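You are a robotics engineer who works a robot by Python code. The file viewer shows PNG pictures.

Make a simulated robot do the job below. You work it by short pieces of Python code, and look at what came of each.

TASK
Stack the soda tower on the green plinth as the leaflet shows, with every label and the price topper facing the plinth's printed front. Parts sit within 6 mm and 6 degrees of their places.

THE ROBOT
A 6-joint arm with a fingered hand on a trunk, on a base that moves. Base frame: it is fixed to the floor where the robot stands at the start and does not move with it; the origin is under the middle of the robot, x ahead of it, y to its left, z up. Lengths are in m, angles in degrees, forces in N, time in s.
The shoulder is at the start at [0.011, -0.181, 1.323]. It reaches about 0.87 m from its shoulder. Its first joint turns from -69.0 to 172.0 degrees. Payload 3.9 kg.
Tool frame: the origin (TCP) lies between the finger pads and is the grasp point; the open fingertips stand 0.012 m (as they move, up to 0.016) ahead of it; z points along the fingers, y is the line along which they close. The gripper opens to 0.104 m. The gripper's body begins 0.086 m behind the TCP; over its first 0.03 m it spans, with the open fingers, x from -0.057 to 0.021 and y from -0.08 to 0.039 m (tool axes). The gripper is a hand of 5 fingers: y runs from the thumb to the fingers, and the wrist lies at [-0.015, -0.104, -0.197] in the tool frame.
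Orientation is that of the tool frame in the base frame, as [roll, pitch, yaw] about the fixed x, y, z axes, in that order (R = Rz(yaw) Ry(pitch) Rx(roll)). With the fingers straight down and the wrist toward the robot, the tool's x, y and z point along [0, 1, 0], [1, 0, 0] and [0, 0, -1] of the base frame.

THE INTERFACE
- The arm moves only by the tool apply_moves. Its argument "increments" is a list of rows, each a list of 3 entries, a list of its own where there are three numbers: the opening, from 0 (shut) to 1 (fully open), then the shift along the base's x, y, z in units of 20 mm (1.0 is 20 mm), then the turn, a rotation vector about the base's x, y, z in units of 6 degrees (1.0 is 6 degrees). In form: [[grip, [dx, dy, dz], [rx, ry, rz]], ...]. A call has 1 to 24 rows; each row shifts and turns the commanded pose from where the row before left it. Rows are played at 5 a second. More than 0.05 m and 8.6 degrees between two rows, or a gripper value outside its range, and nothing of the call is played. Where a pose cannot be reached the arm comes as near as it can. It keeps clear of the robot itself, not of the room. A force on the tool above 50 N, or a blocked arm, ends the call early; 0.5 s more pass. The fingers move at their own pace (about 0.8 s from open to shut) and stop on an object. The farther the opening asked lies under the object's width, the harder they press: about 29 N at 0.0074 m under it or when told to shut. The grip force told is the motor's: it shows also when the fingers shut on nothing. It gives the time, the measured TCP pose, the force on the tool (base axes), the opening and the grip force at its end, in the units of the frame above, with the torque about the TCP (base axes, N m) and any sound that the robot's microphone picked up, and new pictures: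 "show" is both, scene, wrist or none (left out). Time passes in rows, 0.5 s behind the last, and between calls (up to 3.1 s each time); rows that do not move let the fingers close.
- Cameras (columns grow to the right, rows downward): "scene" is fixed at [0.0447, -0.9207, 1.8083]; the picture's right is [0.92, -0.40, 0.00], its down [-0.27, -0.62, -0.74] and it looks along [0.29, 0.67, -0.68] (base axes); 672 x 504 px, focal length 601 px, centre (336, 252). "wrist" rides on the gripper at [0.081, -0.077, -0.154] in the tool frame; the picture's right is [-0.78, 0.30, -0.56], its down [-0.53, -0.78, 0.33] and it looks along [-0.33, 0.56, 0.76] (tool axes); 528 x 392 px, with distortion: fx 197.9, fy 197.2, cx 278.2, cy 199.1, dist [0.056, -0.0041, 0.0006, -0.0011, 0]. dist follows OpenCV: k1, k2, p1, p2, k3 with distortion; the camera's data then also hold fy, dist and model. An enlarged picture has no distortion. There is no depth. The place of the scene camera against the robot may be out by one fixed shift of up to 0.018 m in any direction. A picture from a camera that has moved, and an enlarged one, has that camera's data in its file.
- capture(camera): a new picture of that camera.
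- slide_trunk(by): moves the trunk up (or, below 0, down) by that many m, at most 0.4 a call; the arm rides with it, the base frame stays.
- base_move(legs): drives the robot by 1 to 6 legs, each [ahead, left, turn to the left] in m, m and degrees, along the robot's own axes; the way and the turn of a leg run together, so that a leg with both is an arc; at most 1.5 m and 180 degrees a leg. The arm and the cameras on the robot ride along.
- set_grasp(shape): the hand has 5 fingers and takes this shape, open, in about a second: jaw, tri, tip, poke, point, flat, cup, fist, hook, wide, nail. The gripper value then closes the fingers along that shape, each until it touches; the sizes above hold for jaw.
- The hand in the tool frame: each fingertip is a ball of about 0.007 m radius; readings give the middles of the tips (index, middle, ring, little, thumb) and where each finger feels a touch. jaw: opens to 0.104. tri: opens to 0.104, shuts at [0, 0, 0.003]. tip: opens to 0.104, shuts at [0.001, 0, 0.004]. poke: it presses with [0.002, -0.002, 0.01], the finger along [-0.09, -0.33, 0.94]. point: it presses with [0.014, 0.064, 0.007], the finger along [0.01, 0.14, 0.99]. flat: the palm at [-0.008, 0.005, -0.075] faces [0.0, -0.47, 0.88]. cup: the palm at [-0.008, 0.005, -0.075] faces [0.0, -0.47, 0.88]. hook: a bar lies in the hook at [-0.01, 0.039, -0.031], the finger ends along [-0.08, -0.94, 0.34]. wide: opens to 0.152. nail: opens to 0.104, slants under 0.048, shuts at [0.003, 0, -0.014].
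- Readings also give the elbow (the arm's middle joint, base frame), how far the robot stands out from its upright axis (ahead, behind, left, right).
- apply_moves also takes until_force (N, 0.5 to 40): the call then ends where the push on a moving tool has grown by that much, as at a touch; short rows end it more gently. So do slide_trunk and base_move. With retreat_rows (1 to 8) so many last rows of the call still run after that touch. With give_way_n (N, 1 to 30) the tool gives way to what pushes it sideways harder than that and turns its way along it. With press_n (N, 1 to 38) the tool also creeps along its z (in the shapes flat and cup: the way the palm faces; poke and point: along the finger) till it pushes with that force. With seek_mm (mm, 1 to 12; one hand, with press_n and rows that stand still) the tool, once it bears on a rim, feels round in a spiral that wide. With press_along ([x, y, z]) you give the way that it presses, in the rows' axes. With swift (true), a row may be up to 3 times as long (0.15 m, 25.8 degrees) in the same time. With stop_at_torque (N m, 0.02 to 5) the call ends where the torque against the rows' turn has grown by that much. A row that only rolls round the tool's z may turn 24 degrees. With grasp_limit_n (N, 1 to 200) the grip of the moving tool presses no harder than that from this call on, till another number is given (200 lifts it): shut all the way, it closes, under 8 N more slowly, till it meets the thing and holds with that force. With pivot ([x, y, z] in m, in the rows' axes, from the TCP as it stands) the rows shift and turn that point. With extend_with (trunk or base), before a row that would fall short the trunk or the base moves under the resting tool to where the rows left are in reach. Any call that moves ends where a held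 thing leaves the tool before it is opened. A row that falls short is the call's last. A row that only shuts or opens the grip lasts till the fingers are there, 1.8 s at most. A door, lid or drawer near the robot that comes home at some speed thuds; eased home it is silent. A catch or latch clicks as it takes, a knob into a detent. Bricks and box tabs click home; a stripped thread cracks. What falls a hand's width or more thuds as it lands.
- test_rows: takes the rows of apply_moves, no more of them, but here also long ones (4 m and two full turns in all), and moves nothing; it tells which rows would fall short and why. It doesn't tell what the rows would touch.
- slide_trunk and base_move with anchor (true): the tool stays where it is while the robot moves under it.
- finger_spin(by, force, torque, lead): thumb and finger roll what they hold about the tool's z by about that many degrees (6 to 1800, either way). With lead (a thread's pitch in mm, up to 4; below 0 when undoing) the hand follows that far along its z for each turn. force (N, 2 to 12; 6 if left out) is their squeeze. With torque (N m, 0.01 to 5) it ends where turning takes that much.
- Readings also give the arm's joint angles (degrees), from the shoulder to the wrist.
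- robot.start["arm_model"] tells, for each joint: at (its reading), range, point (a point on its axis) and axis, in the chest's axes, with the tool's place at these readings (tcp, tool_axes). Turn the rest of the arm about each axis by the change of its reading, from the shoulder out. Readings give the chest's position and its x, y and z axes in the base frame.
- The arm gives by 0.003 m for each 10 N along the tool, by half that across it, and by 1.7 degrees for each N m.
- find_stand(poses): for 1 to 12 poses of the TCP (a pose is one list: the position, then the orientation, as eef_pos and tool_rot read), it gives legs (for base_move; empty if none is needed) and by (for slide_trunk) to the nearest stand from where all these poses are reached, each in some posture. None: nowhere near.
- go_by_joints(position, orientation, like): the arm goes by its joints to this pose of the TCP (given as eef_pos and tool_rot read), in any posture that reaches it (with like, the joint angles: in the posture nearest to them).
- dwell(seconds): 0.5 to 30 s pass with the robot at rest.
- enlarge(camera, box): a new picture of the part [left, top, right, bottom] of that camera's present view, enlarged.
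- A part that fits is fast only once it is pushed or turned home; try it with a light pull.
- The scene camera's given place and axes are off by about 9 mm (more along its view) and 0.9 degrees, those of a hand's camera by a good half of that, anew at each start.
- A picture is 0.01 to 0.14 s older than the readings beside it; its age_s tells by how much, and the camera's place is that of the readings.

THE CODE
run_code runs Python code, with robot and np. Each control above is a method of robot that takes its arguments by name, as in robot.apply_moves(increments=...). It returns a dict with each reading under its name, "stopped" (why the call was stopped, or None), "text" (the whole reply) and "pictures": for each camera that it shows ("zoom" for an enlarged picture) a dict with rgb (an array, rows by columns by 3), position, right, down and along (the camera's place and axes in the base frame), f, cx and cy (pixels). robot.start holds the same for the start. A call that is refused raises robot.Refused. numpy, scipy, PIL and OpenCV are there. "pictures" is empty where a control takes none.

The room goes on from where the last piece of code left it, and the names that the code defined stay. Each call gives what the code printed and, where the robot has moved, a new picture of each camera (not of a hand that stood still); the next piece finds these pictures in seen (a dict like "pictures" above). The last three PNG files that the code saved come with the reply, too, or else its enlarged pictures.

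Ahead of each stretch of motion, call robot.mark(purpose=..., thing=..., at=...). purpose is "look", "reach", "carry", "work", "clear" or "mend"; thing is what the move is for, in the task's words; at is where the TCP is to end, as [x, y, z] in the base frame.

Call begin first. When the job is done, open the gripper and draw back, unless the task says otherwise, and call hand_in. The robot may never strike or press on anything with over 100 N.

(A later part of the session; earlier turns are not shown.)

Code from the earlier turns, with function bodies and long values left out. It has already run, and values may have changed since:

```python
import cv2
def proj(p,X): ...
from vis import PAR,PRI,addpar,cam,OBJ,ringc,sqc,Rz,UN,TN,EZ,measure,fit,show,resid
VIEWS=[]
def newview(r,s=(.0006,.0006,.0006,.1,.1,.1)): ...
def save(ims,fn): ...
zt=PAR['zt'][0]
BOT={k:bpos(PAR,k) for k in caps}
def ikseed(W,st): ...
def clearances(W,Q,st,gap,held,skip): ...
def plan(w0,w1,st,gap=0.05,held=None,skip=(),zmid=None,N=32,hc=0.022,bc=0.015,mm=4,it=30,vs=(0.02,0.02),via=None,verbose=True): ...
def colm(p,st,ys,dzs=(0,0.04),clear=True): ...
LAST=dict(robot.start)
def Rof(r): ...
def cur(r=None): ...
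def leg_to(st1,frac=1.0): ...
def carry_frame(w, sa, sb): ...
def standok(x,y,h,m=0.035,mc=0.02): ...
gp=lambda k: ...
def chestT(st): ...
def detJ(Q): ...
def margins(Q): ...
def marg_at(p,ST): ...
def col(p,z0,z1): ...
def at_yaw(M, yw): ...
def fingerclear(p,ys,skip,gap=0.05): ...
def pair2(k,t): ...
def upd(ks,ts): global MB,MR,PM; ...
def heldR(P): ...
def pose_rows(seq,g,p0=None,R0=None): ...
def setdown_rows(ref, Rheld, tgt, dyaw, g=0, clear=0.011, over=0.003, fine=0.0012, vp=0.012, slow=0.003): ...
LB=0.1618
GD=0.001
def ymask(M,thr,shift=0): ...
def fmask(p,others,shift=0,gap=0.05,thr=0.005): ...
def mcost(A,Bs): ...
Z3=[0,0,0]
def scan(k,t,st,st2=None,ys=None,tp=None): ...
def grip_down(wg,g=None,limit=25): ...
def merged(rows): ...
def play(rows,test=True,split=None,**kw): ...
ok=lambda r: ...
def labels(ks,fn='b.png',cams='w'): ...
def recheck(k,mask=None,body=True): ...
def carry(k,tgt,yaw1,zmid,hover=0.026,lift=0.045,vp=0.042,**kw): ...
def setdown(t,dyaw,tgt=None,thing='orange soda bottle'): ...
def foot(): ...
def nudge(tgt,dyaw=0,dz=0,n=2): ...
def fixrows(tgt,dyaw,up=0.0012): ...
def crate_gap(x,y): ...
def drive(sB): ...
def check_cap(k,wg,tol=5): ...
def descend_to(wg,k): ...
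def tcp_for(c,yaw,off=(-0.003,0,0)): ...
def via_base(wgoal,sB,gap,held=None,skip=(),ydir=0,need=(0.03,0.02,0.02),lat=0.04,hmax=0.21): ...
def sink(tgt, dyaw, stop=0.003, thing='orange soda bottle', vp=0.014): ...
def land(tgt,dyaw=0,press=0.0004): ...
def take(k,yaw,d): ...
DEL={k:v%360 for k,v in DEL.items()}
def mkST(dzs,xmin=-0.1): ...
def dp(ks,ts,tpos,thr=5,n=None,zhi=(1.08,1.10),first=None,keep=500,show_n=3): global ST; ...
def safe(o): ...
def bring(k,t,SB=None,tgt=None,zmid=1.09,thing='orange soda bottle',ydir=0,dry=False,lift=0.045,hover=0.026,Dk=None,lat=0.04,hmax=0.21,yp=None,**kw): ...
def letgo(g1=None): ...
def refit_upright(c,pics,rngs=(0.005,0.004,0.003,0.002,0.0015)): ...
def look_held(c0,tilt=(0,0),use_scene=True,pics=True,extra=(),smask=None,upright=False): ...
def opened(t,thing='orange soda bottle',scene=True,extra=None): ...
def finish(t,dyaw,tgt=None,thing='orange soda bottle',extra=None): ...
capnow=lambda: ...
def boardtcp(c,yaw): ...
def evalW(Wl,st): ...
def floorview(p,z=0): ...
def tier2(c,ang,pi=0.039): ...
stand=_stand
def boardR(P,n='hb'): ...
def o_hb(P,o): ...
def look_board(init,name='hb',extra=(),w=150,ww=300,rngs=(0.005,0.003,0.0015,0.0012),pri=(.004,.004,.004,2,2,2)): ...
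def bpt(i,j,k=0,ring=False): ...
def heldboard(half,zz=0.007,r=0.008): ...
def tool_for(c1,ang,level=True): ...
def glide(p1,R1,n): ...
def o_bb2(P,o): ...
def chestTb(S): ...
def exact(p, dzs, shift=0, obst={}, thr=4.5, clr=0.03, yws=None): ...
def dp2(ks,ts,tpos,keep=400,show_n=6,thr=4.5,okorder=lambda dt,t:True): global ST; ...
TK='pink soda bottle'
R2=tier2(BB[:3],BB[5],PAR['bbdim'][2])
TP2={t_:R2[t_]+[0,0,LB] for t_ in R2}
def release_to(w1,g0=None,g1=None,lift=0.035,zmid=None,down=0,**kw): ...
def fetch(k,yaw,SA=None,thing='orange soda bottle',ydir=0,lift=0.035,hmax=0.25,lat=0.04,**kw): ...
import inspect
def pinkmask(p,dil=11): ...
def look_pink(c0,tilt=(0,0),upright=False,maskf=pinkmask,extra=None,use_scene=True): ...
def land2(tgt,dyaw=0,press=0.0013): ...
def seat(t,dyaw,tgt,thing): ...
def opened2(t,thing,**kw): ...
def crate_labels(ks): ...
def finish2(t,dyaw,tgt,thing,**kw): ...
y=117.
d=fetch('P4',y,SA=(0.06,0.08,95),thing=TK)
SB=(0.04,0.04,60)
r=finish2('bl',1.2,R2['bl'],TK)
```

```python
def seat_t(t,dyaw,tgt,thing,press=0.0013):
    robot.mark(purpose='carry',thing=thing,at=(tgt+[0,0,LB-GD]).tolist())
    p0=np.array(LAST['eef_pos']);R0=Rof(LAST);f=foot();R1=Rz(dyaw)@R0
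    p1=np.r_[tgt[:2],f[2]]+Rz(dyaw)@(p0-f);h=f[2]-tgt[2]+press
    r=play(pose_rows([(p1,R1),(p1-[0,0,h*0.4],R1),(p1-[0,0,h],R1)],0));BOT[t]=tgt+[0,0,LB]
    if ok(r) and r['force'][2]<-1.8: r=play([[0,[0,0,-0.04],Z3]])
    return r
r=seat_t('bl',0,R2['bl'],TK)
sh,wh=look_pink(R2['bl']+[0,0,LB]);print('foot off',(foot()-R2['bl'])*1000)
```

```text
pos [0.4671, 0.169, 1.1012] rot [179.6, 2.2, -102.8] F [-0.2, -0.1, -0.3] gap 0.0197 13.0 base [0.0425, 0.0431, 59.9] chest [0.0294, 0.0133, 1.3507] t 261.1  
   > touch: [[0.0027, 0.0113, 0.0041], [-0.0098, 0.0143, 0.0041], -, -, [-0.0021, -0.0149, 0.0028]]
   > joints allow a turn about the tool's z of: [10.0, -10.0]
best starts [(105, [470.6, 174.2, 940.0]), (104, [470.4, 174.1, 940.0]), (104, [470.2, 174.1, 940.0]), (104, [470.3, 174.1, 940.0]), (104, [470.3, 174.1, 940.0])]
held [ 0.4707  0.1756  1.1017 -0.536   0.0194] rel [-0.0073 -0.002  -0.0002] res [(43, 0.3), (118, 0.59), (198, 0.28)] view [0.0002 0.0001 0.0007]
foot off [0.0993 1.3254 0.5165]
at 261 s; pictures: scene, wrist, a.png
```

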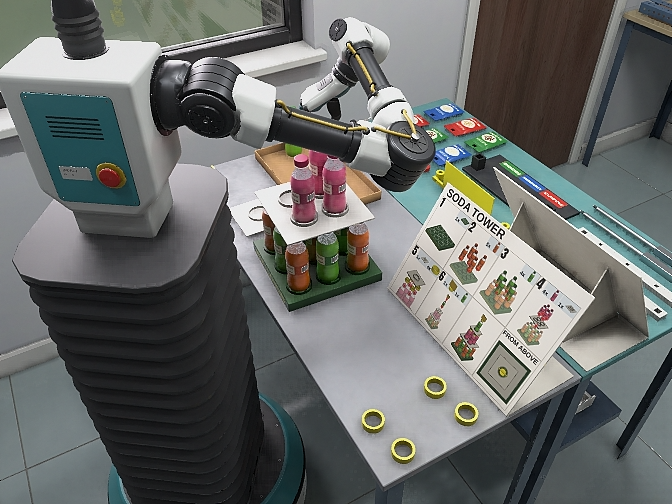

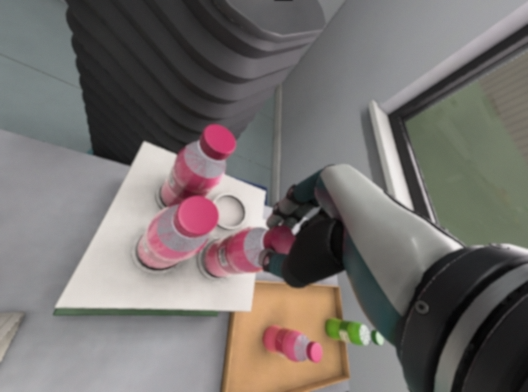

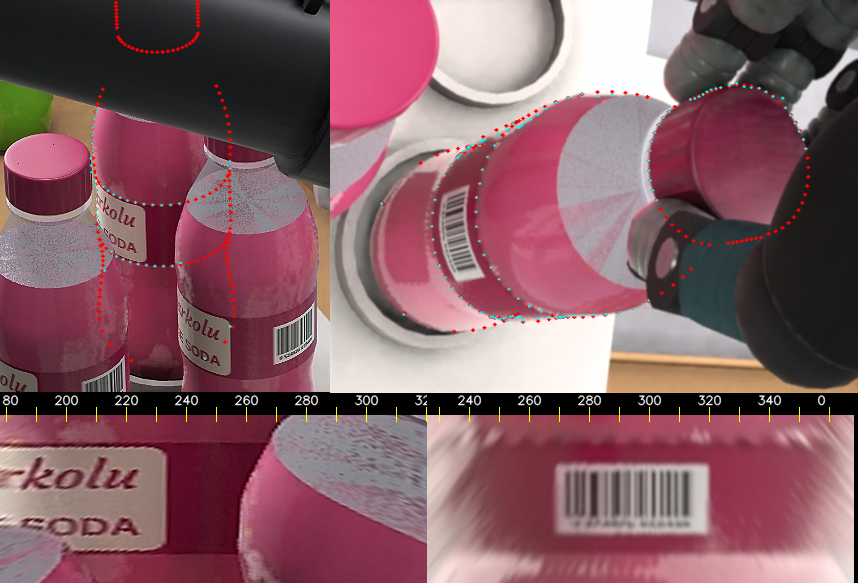

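```python
r=opened2('bl',TK)
st=stand();print(st)
y,yp=scan('P2','fl',st,None,None,TP2['fl']-[0,0,GD])
ys=np.arange(66,96,3.);print(np.c_[ys,colm(gp('P2'),st,ys,(0,0.04)),colm(TP2['fl']-[0,0,GD],st,ys+DEL['P2'],(0,0.03))].round(1))
```

```text
pos [0.4675, 0.1686, 1.0983] rot [179.6, 2.2, -102.8] F [-0.2, 0.3, -0.4] gap 0.0485 0.1 base [0.0425, 0.0431, 59.9] chest [0.0294, 0.0134, 1.3507] t 263.1  
   > mean force: [-0.08, -0.22, 0.16]
   > joints allow a turn about the tool's z of: [10.0, -10.0]
best starts [(118, [470.6, 174.2, 939.6]), (118, [470.6, 174.2, 939.6]), (117, [470.6, 174.3, 939.6]), (117, [470.6, 174.3, 939.6]), (117, [470.6, 174.3, 939.6])]
held [ 0.4707  0.1744  1.1014 -0.0027 -0.0025] rel [-0.0064 -0.0018 -0.0028] res [(41, 0.28), (134, 0.64), (199, 0.31)] view [ 0.0003 -0.0008 -0.0001]
cap off [0.1643 1.5504 0.158 ]
(0.0425, 0.0431, 59.9, 0.02950000000000008)
P2 fl yaw 81.0 -> 260.7 margins 9.8 10.3 fingers 0.123 0.0241
[[66.   7.7  3.2]
 [69.   9.1  5. ]
 [72.  10.3  6.5]
 [75.  10.3  7.9]
 [78.  10.1  9.2]
 [81.   9.8 10.3]
 [84.   8.7  8.9]
 [87.   7.7  5.2]
 [90.   6.8  1.6]
 [93.   5.6 -1.9]]
at 263 s; pictures: scene, wrist, a.png
```

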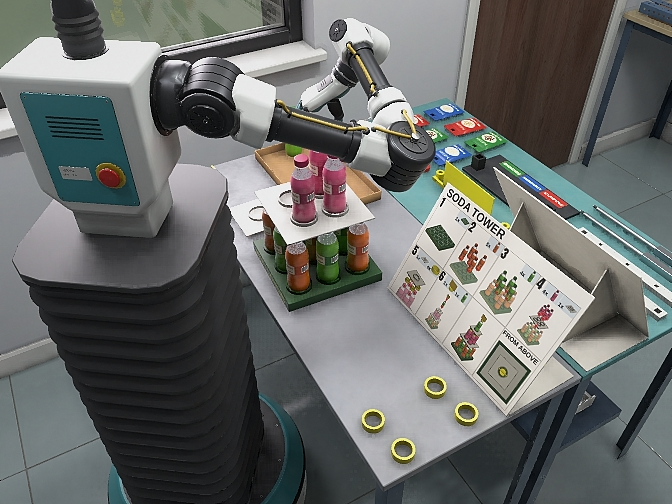

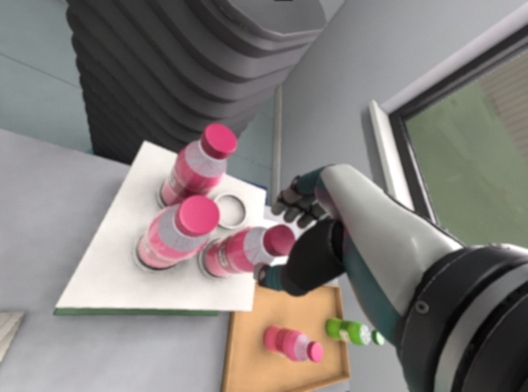

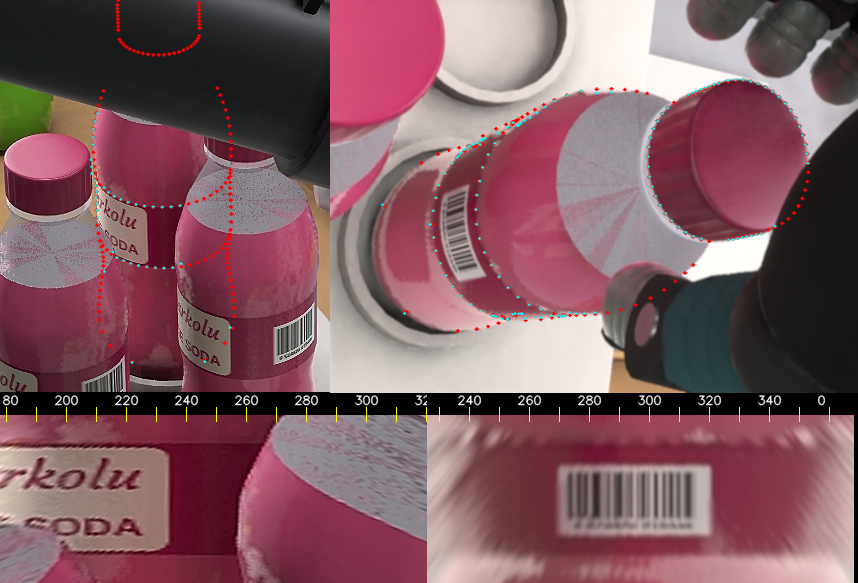

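```python
y=81.;d=fetch('P2',y,thing=TK)
```

```text
{'ik': 0.0, 'margin': 3.932, 'arm': 0.024, 'hand': 0.022, 'held': 1.0, 'trunk': 0.111, 'dq': 8.508, 'len': 0.564, 'ztop': 1.19} at (np.int64(34), np.int64(3))
24 rows
pos [0.5934, 0.4223, 0.9459] rot [-180.0, 0.1, 81.1] F [0.2, 0.2, -0.6] gap 0.0485 0.0 base [0.0425, 0.0431, 59.9] chest [0.0292, 0.0148, 1.3493] t 269.0  
   > joints allow a turn about the tool's z of: [30.0, -140.0]
cap off (mm) [ 0.3 -0.7 -0. ] 57
at 269 s; pictures: scene, wrist, b.png
```

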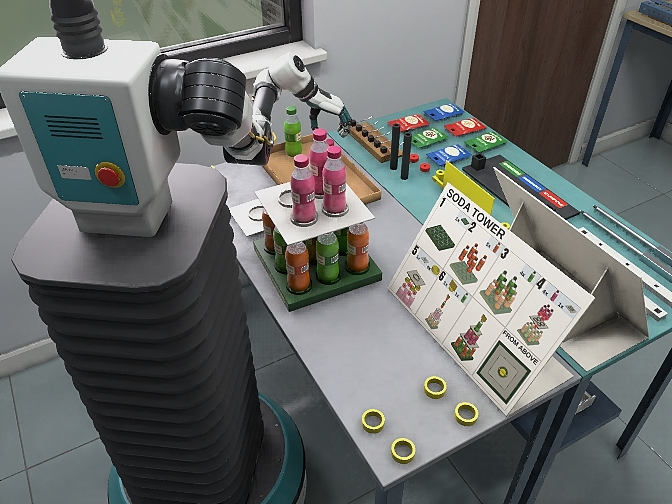

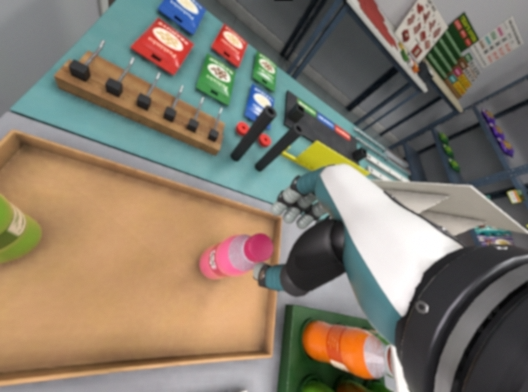

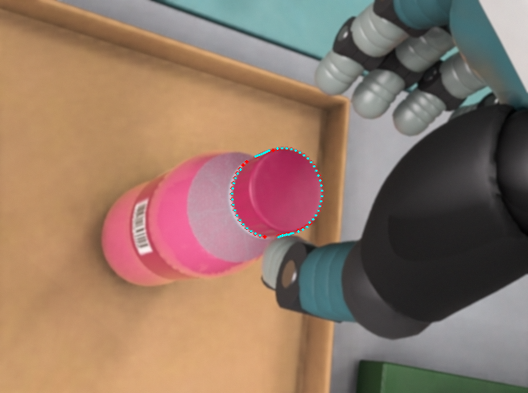

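```python
r=take('P2',y,d)
if ok(r):
    r=bring('P2','fl',None,tgt=R2['fl'],thing=TK,zmid=1.15,bc=0.019,dry=True)
```

```text
{'ik': 0.0, 'margin': 10.126, 'arm': 0.04, 'hand': 0.123, 'held': 1.0, 'trunk': 0.116, 'dq': 6.129, 'len': 0.038, 'ztop': 0.946} at (np.int64(3), np.int64(5))
pos [0.592, 0.4217, 0.9072] rot [-180.0, 0.1, 81.1] F [-0.1, -0.4, -0.4] gap 0.0221 9.0 base [0.0425, 0.0431, 59.9] chest [0.0291, 0.0148, 1.3493] t 271.6  
   > touch: [[0.0042, 0.0136, 0.0038], [-0.0087, 0.0146, 0.0052], -, -, [-0.0002, -0.0138, 0.0034]]
   > joints allow a turn about the tool's z of: [20.0, -130.0]
{'ik': 0.0, 'margin': 3.87, 'arm': 0.024, 'hand': 0.038, 'held': 0.017, 'trunk': 0.112, 'dq': 9.152, 'len': 0.633, 'ztop': 1.205} at (np.int64(55), np.int64(3))
[[  0.592    0.4217   0.9522  81.1   ]
 [  0.606    0.4335   1.0472 106.1772]
 [  0.6319   0.4406   1.1296 132.9119]
 [  0.6399   0.4054   1.181  161.9473]
 [  0.6162   0.3458   1.2038 188.4599]
 [  0.5488   0.2945   1.1935 209.2009]
 [  0.4621   0.2545   1.1699 227.1498]
 [  0.4031   0.202    1.1469 244.1347]
 [  0.3921   0.1669   1.1262 260.8   ]]
24 rows
not run
at 272 s; pictures: scene, wrist
```

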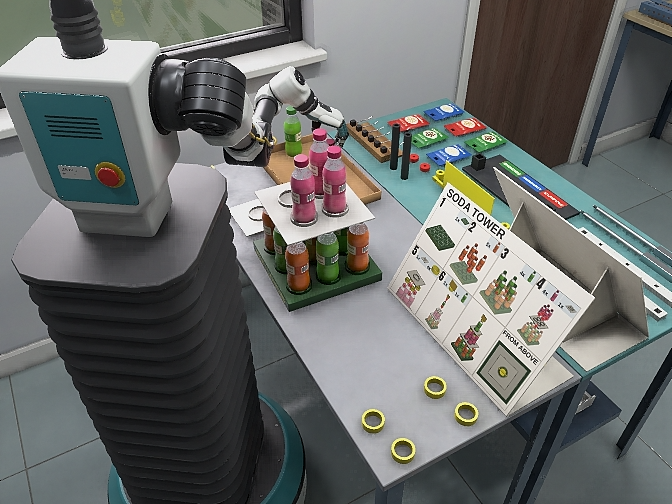

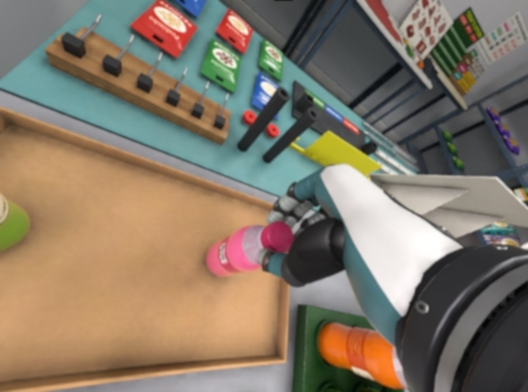

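```python
r=bring('P2','fl',None,tgt=R2['fl'],thing=TK,zmid=1.15,bc=0.022)
if r is not None and ok(r): sh,wh=look_pink(capnow());print('foot-tgt',(foot()-R2['fl'])*1000)
```

```text
{'ik': 0.0, 'margin': 8.046, 'arm': 0.024, 'hand': 0.037, 'held': 0.017, 'trunk': 0.112, 'dq': 8.261, 'len': 0.656, 'ztop': 1.152} at (np.int64(93), np.int64(8))
[[  0.592    0.4217   0.9522  81.1   ]
 [  0.6191   0.44     1.0247 104.9223]
 [  0.6702   0.4465   1.0861 131.8898]
 [  0.6935   0.3974   1.1269 161.1652]
 [  0.6655   0.331    1.1503 188.2392]
 [  0.5764   0.2897   1.1457 209.2628]
 [  0.4711   0.2581   1.1328 227.0958]
 [  0.4017   0.206    1.1315 244.0611]
 [  0.3921   0.1669   1.1262 260.8   ]]
24 rows
pos [0.3924, 0.1658, 1.1287] rot [179.6, -0.1, -99.3] F [0.0, -0.3, -2.8] gap 0.0214 12.7 base [0.0425, 0.0431, 59.9] chest [0.0293, 0.0138, 1.35] t 276.9  
   > touch: [[0.0043, 0.0138, 0.0043], [-0.0094, 0.0144, 0.0044], -, -, [0.0002, -0.0138, 0.0029]]
   > joints allow a turn about the tool's z of: [10.0, -10.0]
best starts [(119, [395.7, 169.9, 967.7]), (117, [395.7, 170.0, 967.7]), (117, [395.5, 170.0, 967.7]), (116, [395.5, 170.1, 967.7]), (116, [395.6, 170.0, 967.7])]
held [ 0.3925  0.1699  1.1295 -0.0067 -1.1362] rel [-0.0041  0.0005 -0.0008] res [(70, 0.68), (132, 0.88), (144, 0.42)] view [-0.0007  0.0004  0.0009]
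foot-tgt [ 3.1742  0.0423 28.3171]
at 277 s; pictures: scene, wrist, a.png
```

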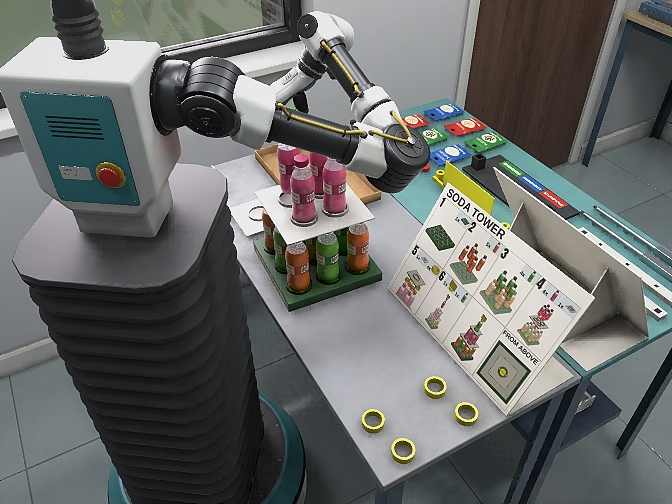

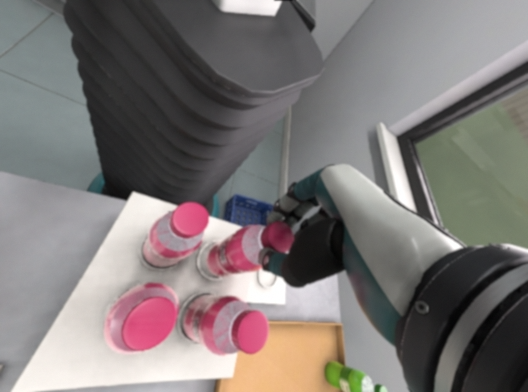

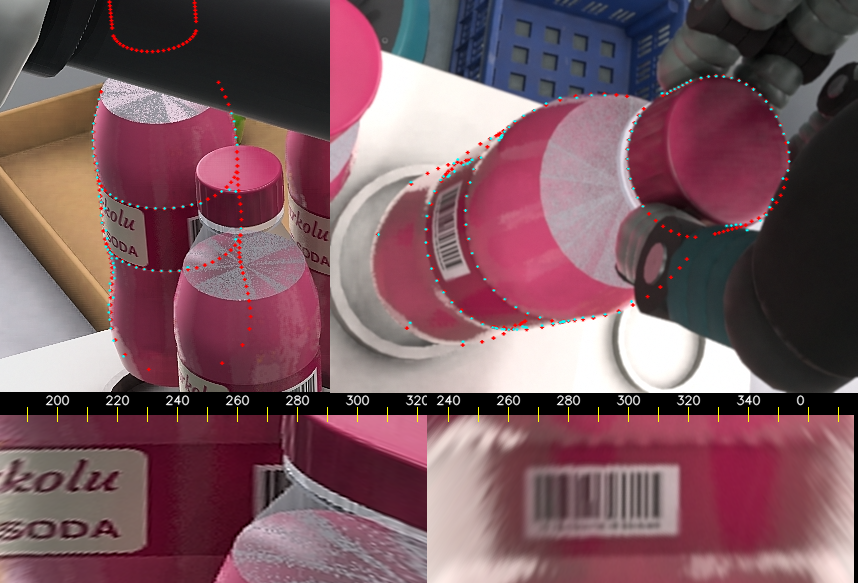

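```python
r=sink(R2['fl'],2.7,thing=TK)
if ok(r):
    look_pink(R2['fl']+[0,0,LB+0.003]);off=(foot()-R2['fl'])*1000;print('foot off',off)
    if np.linalg.norm(off[:2])<3.2 and 0.8<off[2]<5.5: r=seat_t('fl',0,R2['fl'],TK)
```

```text
pos [0.3934, 0.1666, 1.1027] rot [178.5, -0.2, -96.9] F [-0.5, 0.3, -3.1] gap 0.0214 13.1 base [0.0425, 0.0431, 59.9] chest [0.0294, 0.0127, 1.3507] t 278.6  
   > touch: [[0.0034, 0.0144, 0.0042], [-0.0094, 0.0152, 0.0042], -, -, [-0.0001, -0.0142, 0.0024]]
   > joints allow a turn about the tool's z of: [20.0, -10.0]
best starts [(111, [391.6, 167.2, 942.3]), (110, [391.6, 167.2, 942.3]), (109, [391.7, 167.2, 942.3]), (108, [391.7, 167.2, 942.3]), (108, [391.7, 167.2, 942.3])]
held [ 0.393   0.17    1.1037 -0.9614  0.4079] rel [-0.0034  0.0009 -0.001 ] res [(55, 0.39), (125, 0.68), (102, 0.43)] view [ 0.0014 -0.0005  0.0001]
foot off [-0.7684 -2.553   2.5659]
pos [0.3932, 0.1682, 1.1001] rot [178.5, -0.2, -96.9] F [0.2, -0.2, 1.6] gap 0.0214 13.1 base [0.0425, 0.0431, 59.9] chest [0.0292, 0.0116, 1.3497] t 279.5  
   > touch: [[0.0048, 0.0135, 0.0039], [-0.0093, 0.0134, 0.0041], -, -, [0.0001, -0.0135, 0.0028]]
   > joints allow a turn about the tool's z of: [20.0, 0.0]
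at 279 s; pictures: scene, wrist, a.png
```

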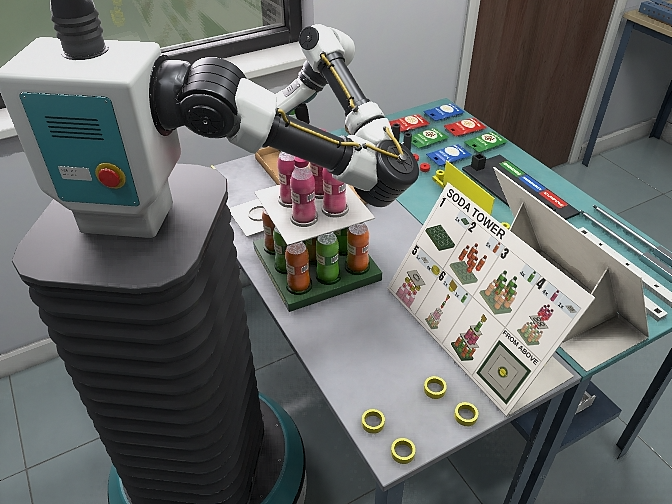

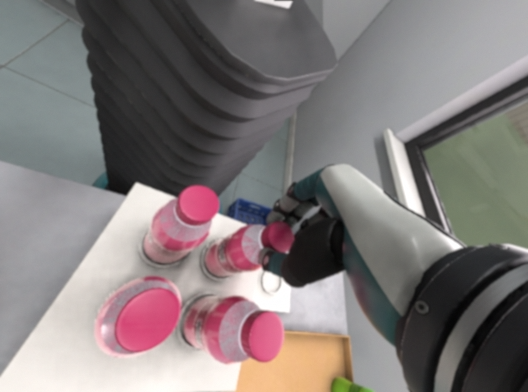

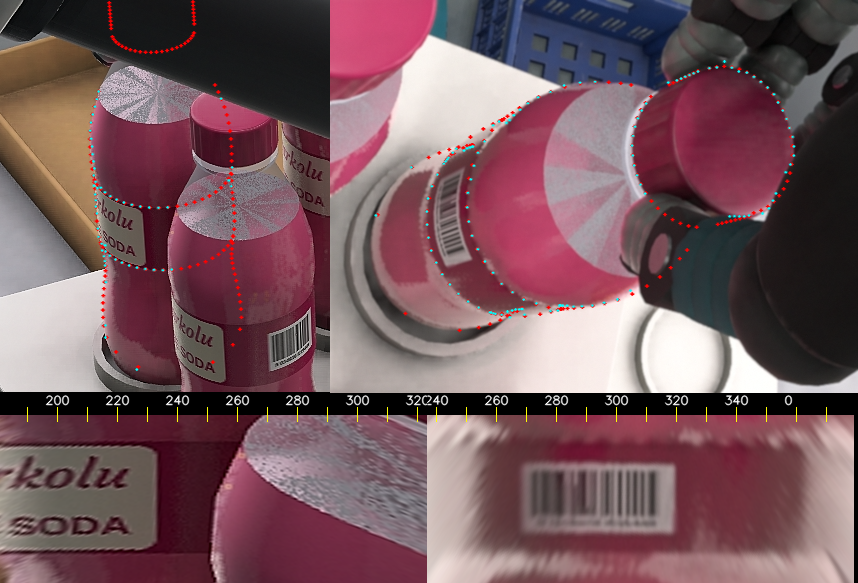

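```python
r=opened2('fl',TK)
p=robot.enlarge(camera='scene',box=[385,235,497,319])['pictures']['zoom'];save(p['rgb'],'b.png')
p=robot.enlarge(camera='scene',box=[350,365,490,470])['pictures']['zoom'];save(p['rgb'],'c.png')
print({k:BOT[k] for k in ('fl','fr','bl','br')},[PAR[k] for k in ('C1','C2','C3','C4')])
```

```text
pos [0.3925, 0.169, 1.0993] rot [178.5, -0.2, -96.8] F [0.0, 0.2, 0.1] gap 0.0487 0.1 base [0.0425, 0.0431, 59.9] chest [0.0295, 0.0119, 1.3497] t 281.4  
   > mean force: [-0.16, -0.36, 0.64]
   > joints allow a turn about the tool's z of: [20.0, 0.0]
best starts [(121, [392.2, 169.1, 939.3]), (121, [392.2, 169.1, 939.3]), (121, [392.2, 169.1, 939.4]), (121, [392.2, 169.1, 939.4]), (120, [392.2, 169.1, 939.4])]
held [ 0.3922  0.1688  1.1012 -0.0016 -0.0027] rel [ 0.0002  0.0004 -0.0019] res [(56, 0.52), (140, 0.75), (96, 0.47)] view [ 0.     -0.0006 -0.0004]
cap off [-0.3938 -1.0675 -0.0173]
{'fl': array([0.3922, 0.1688, 1.1012]), 'fr': array([0.3955, 0.0921, 1.1011]), 'bl': array([0.4707, 0.1744, 1.1014]), 'br': array([0.4722, 0.0948, 1.1013])} [array([ 0.5199, -0.3212]), array([ 0.5447, -0.4015]), array([ 0.3913, -0.4226]), array([ 0.3669, -0.342 ])]
at 281 s; pictures: scene, wrist, a.png, b.png, c.png
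```

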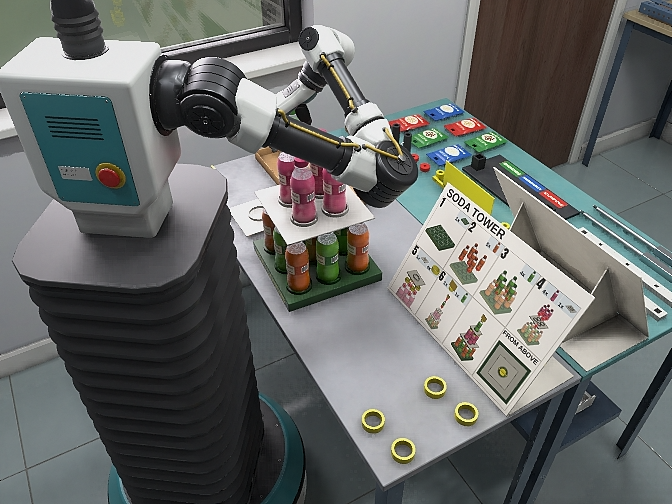

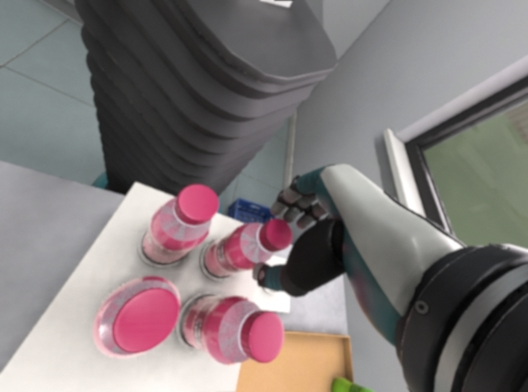

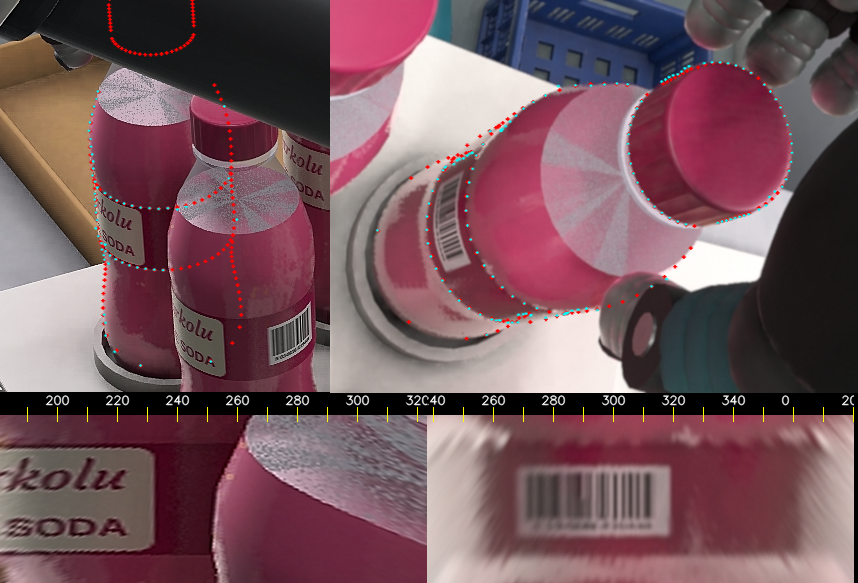

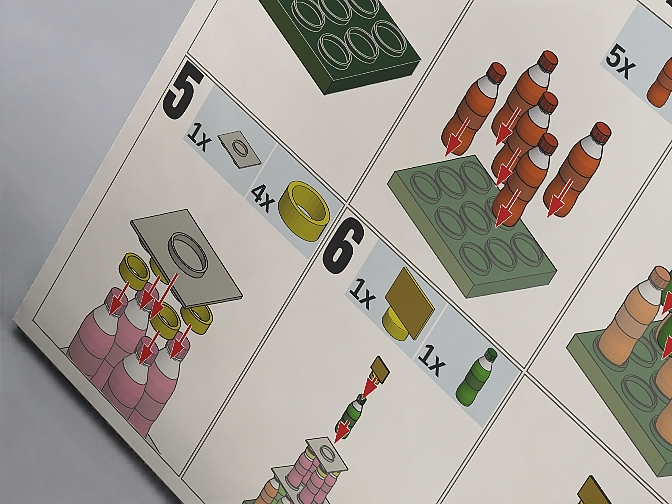

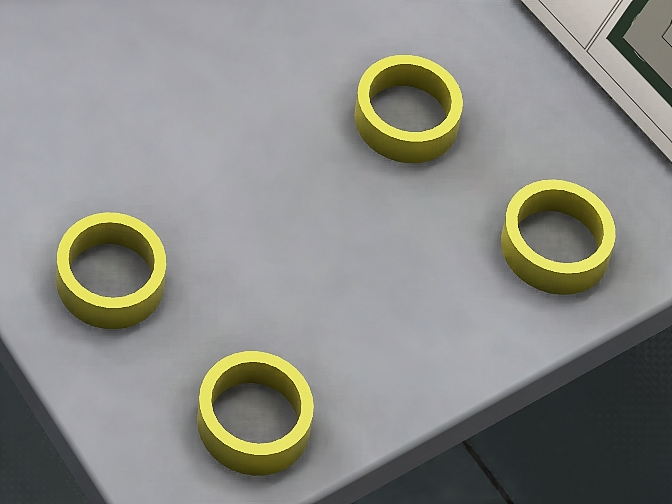

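```python
import time
zt=0.7436 if 'zt' not in globals() else zt
print(zt,PAR.get('zt'),PAR.get('col'))
CZ=0.7436+0.019
CP={k:np.r_[PAR[k],CZ] for k in ('C1','C2','C3','C4')}
CT={t:BOT[t]+[0,0,-0.011] for t in ('fl','fr','bl','br')}
dz=stand()[3];t0=time.time();res=[]
for x in (-0.1,-0.05,0.0):
  for yy in (-0.2,-0.1,0.0,0.05):
    for h in (0,15,30,45):
        if not standok(x,yy,h): continue
        st=(x,yy,h,dz);ys=np.arange(h-10,h+220,15.)
        a={k:colm(CP[k],st,ys,(0,0.05)) for k in ('C2','C4')};b={t:colm(CT[t],st,ys,(0,0.05)) for t in ('fr','bl')}
        res.append((min([v.max() for v in a.values()]+[v.max() for v in b.values()]),st,{k:(ys[v.argmax()],round(v.max(),1),int((v>5).sum())) for k,v in {**a,**b}.items()}))
res.sort(key=lambda e:-e[0])
for e in res[:20]: print(round(e[0],1),e[1][:3],{k:tuple(float(x) for x in v) for k,v in e[2].items()})
print(time.time()-t0)
```

```text
0.7435880222352543 [0.7436] None
14.1 (-0.05, 0.05, 45) {'C2': (35.0, 14.7, 1.0), 'C4': (230.0, 14.6, 4.0), 'fr': (230.0, 14.3, 2.0), 'bl': (170.0, 14.1, 4.0)}
9.2 (-0.1, 0.0, 45) {'C2': (35.0, 11.8, 2.0), 'C4': (200.0, 14.0, 6.0), 'fr': (200.0, 17.4, 6.0), 'bl': (170.0, 9.2, 8.0)}
5.5 (-0.1, -0.2, 45) {'C2': (65.0, 21.2, 7.0), 'C4': (230.0, 25.1, 12.0), 'fr': (170.0, 5.5, 1.0), 'bl': (185.0, 16.4, 5.0)}
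5.4 (0.0, 0.05, 45) {'C2': (35.0, 10.1, 1.0), 'C4': (245.0, 5.4, 2.0), 'fr': (230.0, 7.9, 2.0), 'bl': (185.0, 13.3, 3.0)}
5.0 (-0.05, 0.0, 45) {'C2': (35.0, 17.6, 2.0), 'C4': (260.0, 17.9, 4.0), 'fr': (215.0, 11.9, 3.0), 'bl': (170.0, 5.0, 1.0)}
2.6 (-0.1, -0.1, 45) {'C2': (50.0, 18.5, 3.0), 'C4': (35.0, 24.2, 10.0), 'fr': (125.0, 2.6, 0.0), 'bl': (155.0, 13.5, 6.0)}
0.7 (-0.1, -0.2, 30) {'C2': (65.0, 15.7, 8.0), 'C4': (170.0, 27.9, 12.0), 'fr': (215.0, 0.7, 0.0), 'bl': (170.0, 1.3, 0.0)}
0.7 (0.0, 0.0, 45) {'C2': (35.0, 12.5, 2.0), 'C4': (260.0, 7.6, 2.0), 'fr': (215.0, 10.6, 2.0), 'bl': (185.0, 0.7, 0.0)}
-0.3 (-0.05, -0.2, 45) {'C2': (65.0, 25.9, 7.0), 'C4': (245.0, 25.7, 10.0), 'fr': (170.0, -0.3, 0.0), 'bl': (200.0, 12.5, 4.0)}
-0.9 (-0.1, -0.1, 30) {'C2': (65.0, 13.8, 6.0), 'C4': (185.0, 24.1, 12.0), 'fr': (170.0, -0.9, 0.0), 'bl': (200.0, 10.7, 2.0)}
-1.1 (-0.05, 0.05, 30) {'C2': (35.0, 11.4, 3.0), 'C4': (20.0, 22.7, 11.0), 'fr': (185.0, -1.1, 0.0), 'bl': (140.0, 2.2, 0.0)}
-1.5 (-0.1, 0.05, 45) {'C2': (35.0, 2.0, 0.0), 'C4': (35.0, -1.5, 0.0), 'fr': (215.0, 15.2, 2.0), 'bl': (170.0, 14.8, 5.0)}
-2.8 (-0.1, 0.0, 30) {'C2': (50.0, 6.4, 1.0), 'C4': (35.0, 27.8, 8.0), 'fr': (140.0, -2.8, 0.0), 'bl': (155.0, 8.8, 2.0)}
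-4.5 (-0.05, -0.1, 45) {'C2': (35.0, 22.9, 4.0), 'C4': (260.0, 22.2, 9.0), 'fr': (185.0, -4.5, 0.0), 'bl': (155.0, 8.4, 2.0)}
-5.6 (-0.05, -0.2, 30) {'C2': (65.0, 21.9, 10.0), 'C4': (200.0, 30.1, 10.0), 'fr': (215.0, -5.6, 0.0), 'bl': (185.0, -1.7, 0.0)}
-6.0 (0.0, -0.2, 45) {'C2': (50.0, 27.3, 9.0), 'C4': (245.0, 21.6, 6.0), 'fr': (185.0, -6.0, 0.0), 'bl': (200.0, 7.1, 1.0)}
-6.0 (0.0, 0.05, 30) {'C2': (35.0, 18.9, 3.0), 'C4': (245.0, 20.9, 8.0), 'fr': (185.0, -3.2, 0.0), 'bl': (155.0, -6.0, 0.0)}
-7.4 (-0.1, -0.1, 15) {'C2': (65.0, 2.7, 0.0), 'C4': (140.0, 26.5, 13.0), 'fr': (215.0, -7.2, 0.0), 'bl': (170.0, -7.4, 0.0)}
-9.0 (-0.05, -0.1, 30) {'C2': (50.0, 20.0, 9.0), 'C4': (215.0, 25.5, 12.0), 'fr': (170.0, -9.0, 0.0), 'bl': (200.0, 4.3, 0.0)}
-9.6 (-0.05, 0.0, 30) {'C2': (50.0, 16.6, 5.0), 'C4': (20.0, 24.6, 10.0), 'fr': (140.0, -9.6, 0.0), 'bl': (155.0, 1.3, 0.0)}
23.050899744033813
at 281 s; pictures: none, as the robot has not moved
```

```python
t0=time.time();res=[]
ys=np.arange(150,290,10.)
for x in (-0.1,-0.06,-0.02):
  for yy in (-0.2,-0.15,-0.1,-0.05,0.0):
    for h in (45,52,60,67):
        if not standok(x,yy,h): continue
        st=(x,yy,h,dz)
        a={k:colm(CP[k],st,ys,(0,0.05)) for k in ('C1','C2','C3','C4')}
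        if min(v.max() for v in a.values())<3: continue
        b={t:colm(CT[t],st,ys,(0,0.045)) for t in CT}
        res.append((min([v.max() for v in a.values()]+[v.max() for v in b.values()]),st,{k:(ys[v.argmax()],round(v.max(),1),int((v>5).sum())) for k,v in {**a,**b}.items()}))
res.sort(key=lambda e:-e[0])
for e in res[:16]: print(round(e[0],1),e[1][:3],{k:tuple(int(x) for x in v) for k,v in e[2].items()})
print(time.time()-t0)
```

```text
7.0 (-0.1, -0.2, 52) {'C1': (170, 16, 3), 'C2': (150, 8, 1), 'C3': (260, 20, 9), 'C4': (250, 25, 9), 'fl': (170, 11, 6), 'fr': (150, 7, 3), 'bl': (170, 20, 7), 'br': (150, 14, 6)}
6.1 (-0.1, -0.2, 45) {'C1': (160, 18, 4), 'C2': (150, 12, 1), 'C3': (210, 20, 11), 'C4': (220, 26, 8), 'fl': (190, 9, 4), 'fr': (170, 6, 2), 'bl': (180, 16, 6), 'br': (160, 15, 7)}
3.2 (-0.06, -0.2, 52) {'C1': (190, 17, 5), 'C2': (170, 13, 3), 'C3': (270, 20, 8), 'C4': (260, 23, 8), 'fl': (180, 7, 2), 'fr': (150, 3, 0), 'bl': (170, 16, 9), 'br': (150, 10, 5)}
1.7 (-0.06, -0.2, 45) {'C1': (170, 21, 6), 'C2': (160, 15, 3), 'C3': (240, 24, 10), 'C4': (240, 27, 8), 'fl': (200, 5, 1), 'fr': (170, 1, 0), 'bl': (200, 14, 7), 'br': (160, 11, 5)}
1.0 (-0.06, -0.15, 52) {'C1': (180, 15, 4), 'C2': (160, 11, 1), 'C3': (270, 17, 7), 'C4': (270, 20, 8), 'fl': (160, 4, 0), 'fr': (190, 1, 0), 'bl': (150, 13, 6), 'br': (170, 8, 5)}
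-0.5 (-0.06, -0.15, 45) {'C1': (170, 18, 4), 'C2': (160, 11, 2), 'C3': (250, 21, 10), 'C4': (250, 25, 9), 'fl': (180, 2, 0), 'fr': (160, 0, 0), 'bl': (170, 11, 6), 'br': (150, 8, 3)}
-1.6 (-0.02, -0.2, 52) {'C1': (210, 19, 8), 'C2': (190, 15, 5), 'C3': (280, 16, 6), 'C4': (270, 21, 6), 'fl': (190, 2, 0), 'fr': (160, -1, 0), 'bl': (180, 11, 5), 'br': (150, 7, 3)}
-2.6 (-0.02, -0.2, 45) {'C1': (190, 22, 10), 'C2': (180, 17, 5), 'C3': (260, 22, 9), 'C4': (250, 25, 8), 'fl': (200, 0, 0), 'fr': (180, -2, 0), 'bl': (200, 9, 5), 'br': (170, 6, 1)}
-2.7 (-0.06, -0.1, 45) {'C1': (170, 16, 3), 'C2': (150, 5, 1), 'C3': (250, 18, 9), 'C4': (260, 23, 9), 'fl': (170, 0, 0), 'fr': (190, -2, 0), 'bl': (150, 9, 4), 'br': (170, 5, 3)}
-4.2 (-0.02, -0.15, 52) {'C1': (200, 18, 8), 'C2': (180, 12, 2), 'C3': (280, 11, 5), 'C4': (280, 17, 6), 'fl': (170, 0, 0), 'fr': (200, -4, 0), 'bl': (160, 8, 4), 'br': (180, 4, 0)}
-5.7 (-0.02, -0.15, 45) {'C1': (190, 20, 8), 'C2': (170, 15, 3), 'C3': (270, 20, 9), 'C4': (260, 22, 8), 'fl': (190, -2, 0), 'fr': (170, -5, 0), 'bl': (180, 7, 3), 'br': (150, 4, 0)}
-8.0 (-0.02, -0.1, 45) {'C1': (190, 17, 6), 'C2': (160, 13, 2), 'C3': (270, 17, 8), 'C4': (270, 19, 8), 'fl': (170, -5, 0), 'fr': (190, -8, 0), 'bl': (160, 5, 1), 'br': (180, 1, 0)}
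32.87167191505432
at 281 s; pictures: none, as the robot has not moved
```

```python
Sx=robot.capture(camera='scene')['pictures']['scene'];Sx['cam']='scene'
th=np.linspace(0,2*np.pi,80);ring=np.c_[-0.1+0.3*np.cos(th),-0.2+0.3*np.sin(th),0*th]
im=Sx['rgb'].copy();im=cv2.copyMakeBorder(im,0,200,200,0,cv2.BORDER_CONSTANT)
for u,v in proj(cam(Sx),ring): cv2.circle(im,(int(u)+200,int(v)),2,(255,0,0),-1)
save(im,'a.png')
for st in [(-0.1,-0.2,48,dz),(-0.1,-0.24,50,dz),(-0.08,-0.26,52,dz)]:
    ys=np.arange(100,260,10.);print(st,standok(*st[:3]));print('   ',ys.astype(int))
    for k in CP: print(k,colm(CP[k],st,ys,(0,0.05)).round(0).astype(int))
    for t in CT: print(t,colm(CT[t],st,ys,(0,0.04)).round(0).astype(int))
```

```text
(-0.1, -0.2, 48, 0.02849999999999997) True
    [100 110 120 130 140 150 160 170 180 190 200 210 220 230 240 250]
C1 [ 10   5   3   3   4   9  17  16  11 -20 -20 -20 -20 -20 -20 -20]
C2 [  0  -3  -5  -4   3  13 -20 -20 -20 -20 -20 -20 -20 -20 -20 -20]
C3 [ -2 -13 -20 -24 -21 -20 -47 -66   9  12  15  18  20  20  19  19]
C4 [ 11   3  -3  -8 -15 -18 -19 -15  -4   7  12  17  22  25  25  21]
fl [ -8  -7  -6  -4  -2   1   4   7  10  10   8   6   4   2   1 -20]
fr [ -7  -6  -4  -1   2   6   8   6   5   3   1  -2  -5  -9 -12 -16]
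bl [  3   4   6   7  10  12  15  17  19  17  13  -2 -20 -20 -20 -20]
br [  6   7   9  12  15  16  15  14  12  10   8   5   2   1 -20 -20]
(-0.1, -0.24, 50, 0.02849999999999997) True
    [100 110 120 130 140 150 160 170 180 190 200 210 220 230 240 250]
C1 [ 13   8   5   5   6   9  16  18  14   8 -20 -20 -20 -20 -20 -20]
C2 [  3  -1  -3  -4   0   9  12 -20 -20 -20 -20 -20 -20 -20 -20 -20]
C3 [  3  -5 -14 -19 -20 -20 -20 -62   3   9  13  17  20  22  21  21]
C4 [ 15   8   2  -2  -7 -10 -12 -11  -4   7  12  17  22  26  26  21]
fl [ -6  -5  -4  -3   0   2   5   7  10  12  13  11  10   7 -20 -20]
fr [ -6  -5  -3  -1   2   5   9  10   8   6   4   1  -2  -5  -8 -10]
bl [  5   6   7   8  10  12  15  17  15  11 -20 -20 -20 -20 -20 -20]
br [  6   8   9  12  14  17  19  17  16  14  11   9   8 -20 -20 -20]
(-0.08, -0.26, 52, 0.02849999999999997) True
    [100 110 120 130 140 150 160 170 180 190 200 210 220 230 240 250]
C1 [ 15  10   6   4   3   5  10  18  19  16  12 -20 -20 -20 -20 -20]
C2 [  5  -1  -5  -8  -7   0  10  15   9 -20 -20 -20 -20 -20 -20 -20]
C3 [  7  -2 -11 -20 -20 -20 -20 -20 -59   4   8  12  15  19  22  25]
C4 [ 17  10   4  -1  -4  -8 -11 -11  -9   0   8  13  18  23  27  25]
fl [ -6  -6  -5  -4  -2   1   3   6   9  11  13  12  10  10 -20 -20]
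fr [ -7  -6  -5  -3   0   3   6  10   8   6   4   2  -1  -4  -8 -10]
bl [  4   5   6   7   9  11  14  16  17  13   7 -20 -20 -20 -20 -20]
br [  5   6   8  10  12  15  18  17  15  13  11   9   7   7 -20 -20]
at 281 s; pictures: a.png
```

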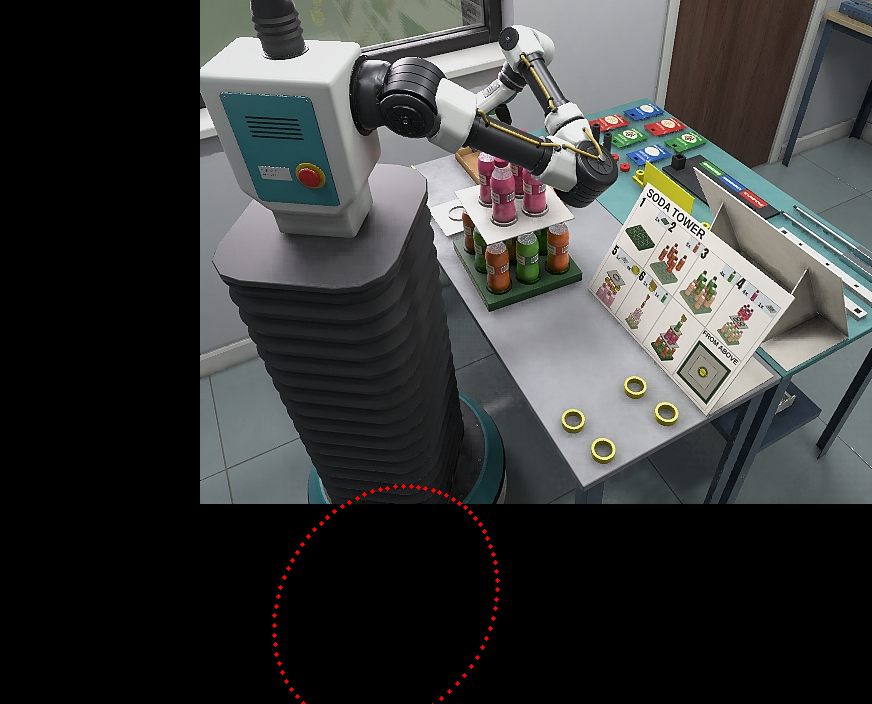

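```python
Wp=robot.capture(camera='wrist')['pictures']['wrist'];newview(LAST);Wc=dict(Wp);Wc.update(cam='wrist',view=VIEWS[-1][0],tcp=np.array(LAST['eef_pos']))
im=cv2.resize(Wp['rgb'],None,fx=2,fy=2,interpolation=cv2.INTER_CUBIC)
im=(255*(im/255.)**0.7).astype(np.uint8)
for (cx,cy),col in (((-0.1,-0.24),(255,0,0)),(stand()[:2],(0,255,0))):
    ring=np.c_[cx+0.3*np.cos(th),cy+0.3*np.sin(th),0*th]
    for u,v in proj(cam(Wc),ring): cv2.circle(im,(int(2*u),int(2*v)),2,col,-1)
save(im,'a.png')
```

```text
at 281 s; pictures: a.png
```

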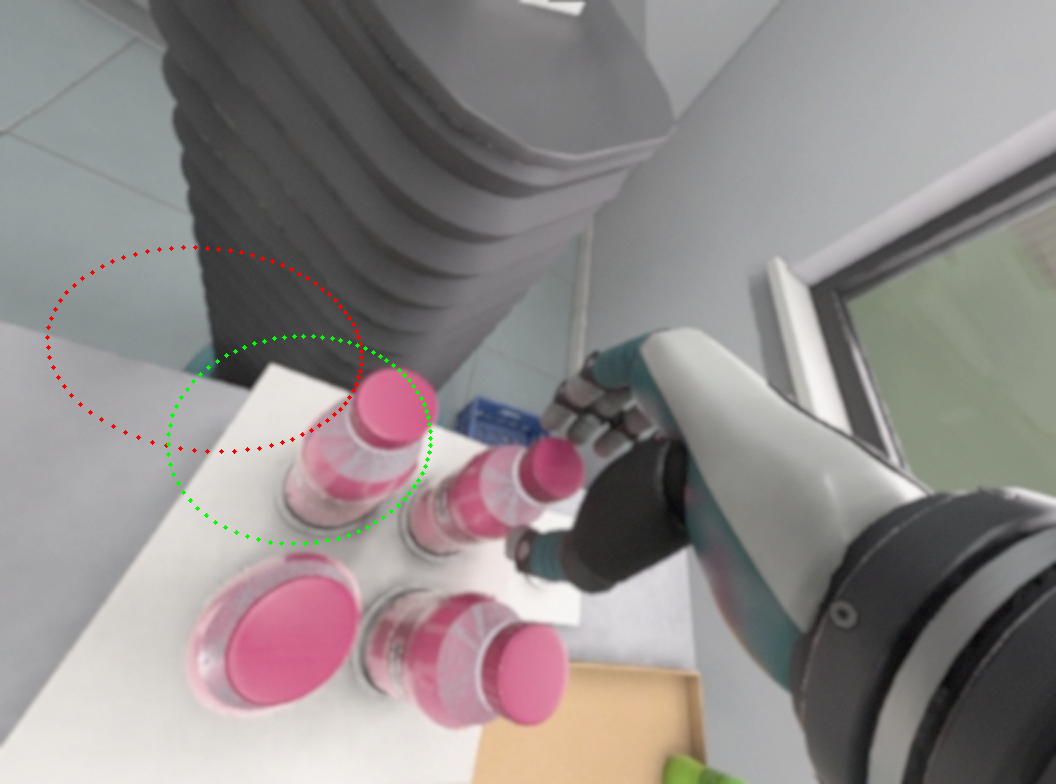

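```python
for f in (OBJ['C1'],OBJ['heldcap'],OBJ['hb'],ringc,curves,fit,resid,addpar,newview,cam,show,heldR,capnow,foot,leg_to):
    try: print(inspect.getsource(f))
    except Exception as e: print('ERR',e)
print({k:v for k,v in PAR.items() if not k.startswith('v') and len(k)<7 and k[0] not in 'OGP'})
```

```text
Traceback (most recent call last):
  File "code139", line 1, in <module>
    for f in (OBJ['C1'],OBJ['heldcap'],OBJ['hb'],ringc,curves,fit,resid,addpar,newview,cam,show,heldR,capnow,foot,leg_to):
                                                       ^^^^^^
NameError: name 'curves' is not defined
at 281 s; pictures: none, as the robot has not moved
```

```python
import vis
def sweep(wA,sB,gap,held=None,skip=(),sA=None):
    sA=sA or stand();sB=tuple(sB[:3])+(sA[3],);Q,e=ikseed(wA,sA);cA,RA=chestT(sA)
    th=np.radians(sB[2]-sA[2]);Mf=lambda t:(np.array([[np.sin(t),np.cos(t)-1],[1-np.cos(t),np.sin(t)]])/t if abs(t)>1e-5 else np.eye(2))
    v=np.linalg.solve(Mf(th),np.array(sB[:2])-sA[:2]);out=[];okb=True
    for s in np.linspace(0,1,30):
        xy=np.array(sA[:2])+Mf(th*s)@v*s;st=(xy[0],xy[1],sA[2]+(sB[2]-sA[2])*s,sA[3]);okb&=standok(*st[:3],m=0.028,mc=0.018)
        w=carry_frame(wA,st,sA);c=clearances(w[None],Q,st,gap,held,skip);out.append([c[0].min(),c[1].min(),c[2].min()])
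    print('sweep arm/hand/held',np.min(out,0).round(3),'base ok',okb,'ik',e,'margin',margins(Q).min().round(1),'ends',w.round(3));return w
SC=(-0.09,-0.25,51);stC=SC+(dz,)
wl=cur()+[0,0,0.045,0];wB=sweep(wl,SC,0.05)
GC=0.066/0.104
wg=tcp_for(CP['C4'],215.)
W=plan(wB,wg+[0,0,0.045,0],stC,0.066,via=[np.r_[wg[:2],1.0,230]],vs=(0,1));print(W[::4])
ys=np.arange(140,250,10.);print('   ',ys.astype(int))
for k in CP: print(k,colm(CP[k],stC,ys,(0,0.05)).round(0).astype(int))
for t in CT: print(t,colm(CT[t],stC,ys,(0,0.045)).round(0).astype(int),(fingerclear(CT[t],ys,(t,),gap=0.06)*1000).round(0))
```

```text
sweep arm/hand/held [0.138 0.029 1.   ] base ok True ik [0.] margin 9.7 ends [  0.275  -0.18    1.144 254.3  ]
{'ik': 0.0, 'margin': 3.798, 'arm': 0.17, 'hand': 0.052, 'held': 1.0, 'trunk': 0.297, 'dq': 4.732, 'len': 0.394, 'ztop': 1.144} at (np.int64(64), np.int64(8))
[[  0.2753  -0.1798   1.1443 254.3   ]
 [  0.2957  -0.2029   1.0773 248.5261]
 [  0.3149  -0.2263   1.0143 242.6356]
 [  0.3318  -0.2499   0.9633 236.711 ]
 [  0.3465  -0.2724   0.9303 231.2632]
 [  0.3579  -0.2936   0.9078 226.6943]
 [  0.3637  -0.3151   0.8853 222.5993]
 [  0.3647  -0.335    0.8501 218.7112]
 [  0.3644  -0.3437   0.8076 215.    ]]
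    [140 150 160 170 180 190 200 210 220 230 240]
C1 [  5   7  13  20  17  13   0 -20 -20 -20 -20]
C2 [ -4   4  14  11 -20 -20 -20 -20 -20 -20 -20]
C3 [-20 -20 -37 -59 -61   7  10  14  18  21  23]
C4 [ -5  -9 -11 -12  -7   3  10  15  20  25  27]
fl [ -1   1   4   7   9  12  13  11  10   9 -20] [ 1.  4. 10. 15. 13. 12. 14. 18. 23. 28. 27.]
fr [ 1  4  8  9  7  6  4  1 -2 -5 -8] [-0.  3.  9.  7.  8. 11.  8.  6.  2. -0.  3.]
bl [ 10  12  14  17  16  13   5 -20 -20 -20 -20] [29. 26. 21. 17. 15. 15. 17. 21. 26. 23. 17.]
br [ 13  16  18  17  15  13  11   8   7 -20 -20] [22. 15. 11.  9. 10. 14.  9.  8.  4.  2.  6.]
at 281 s; pictures: none, as the robot has not moved
```

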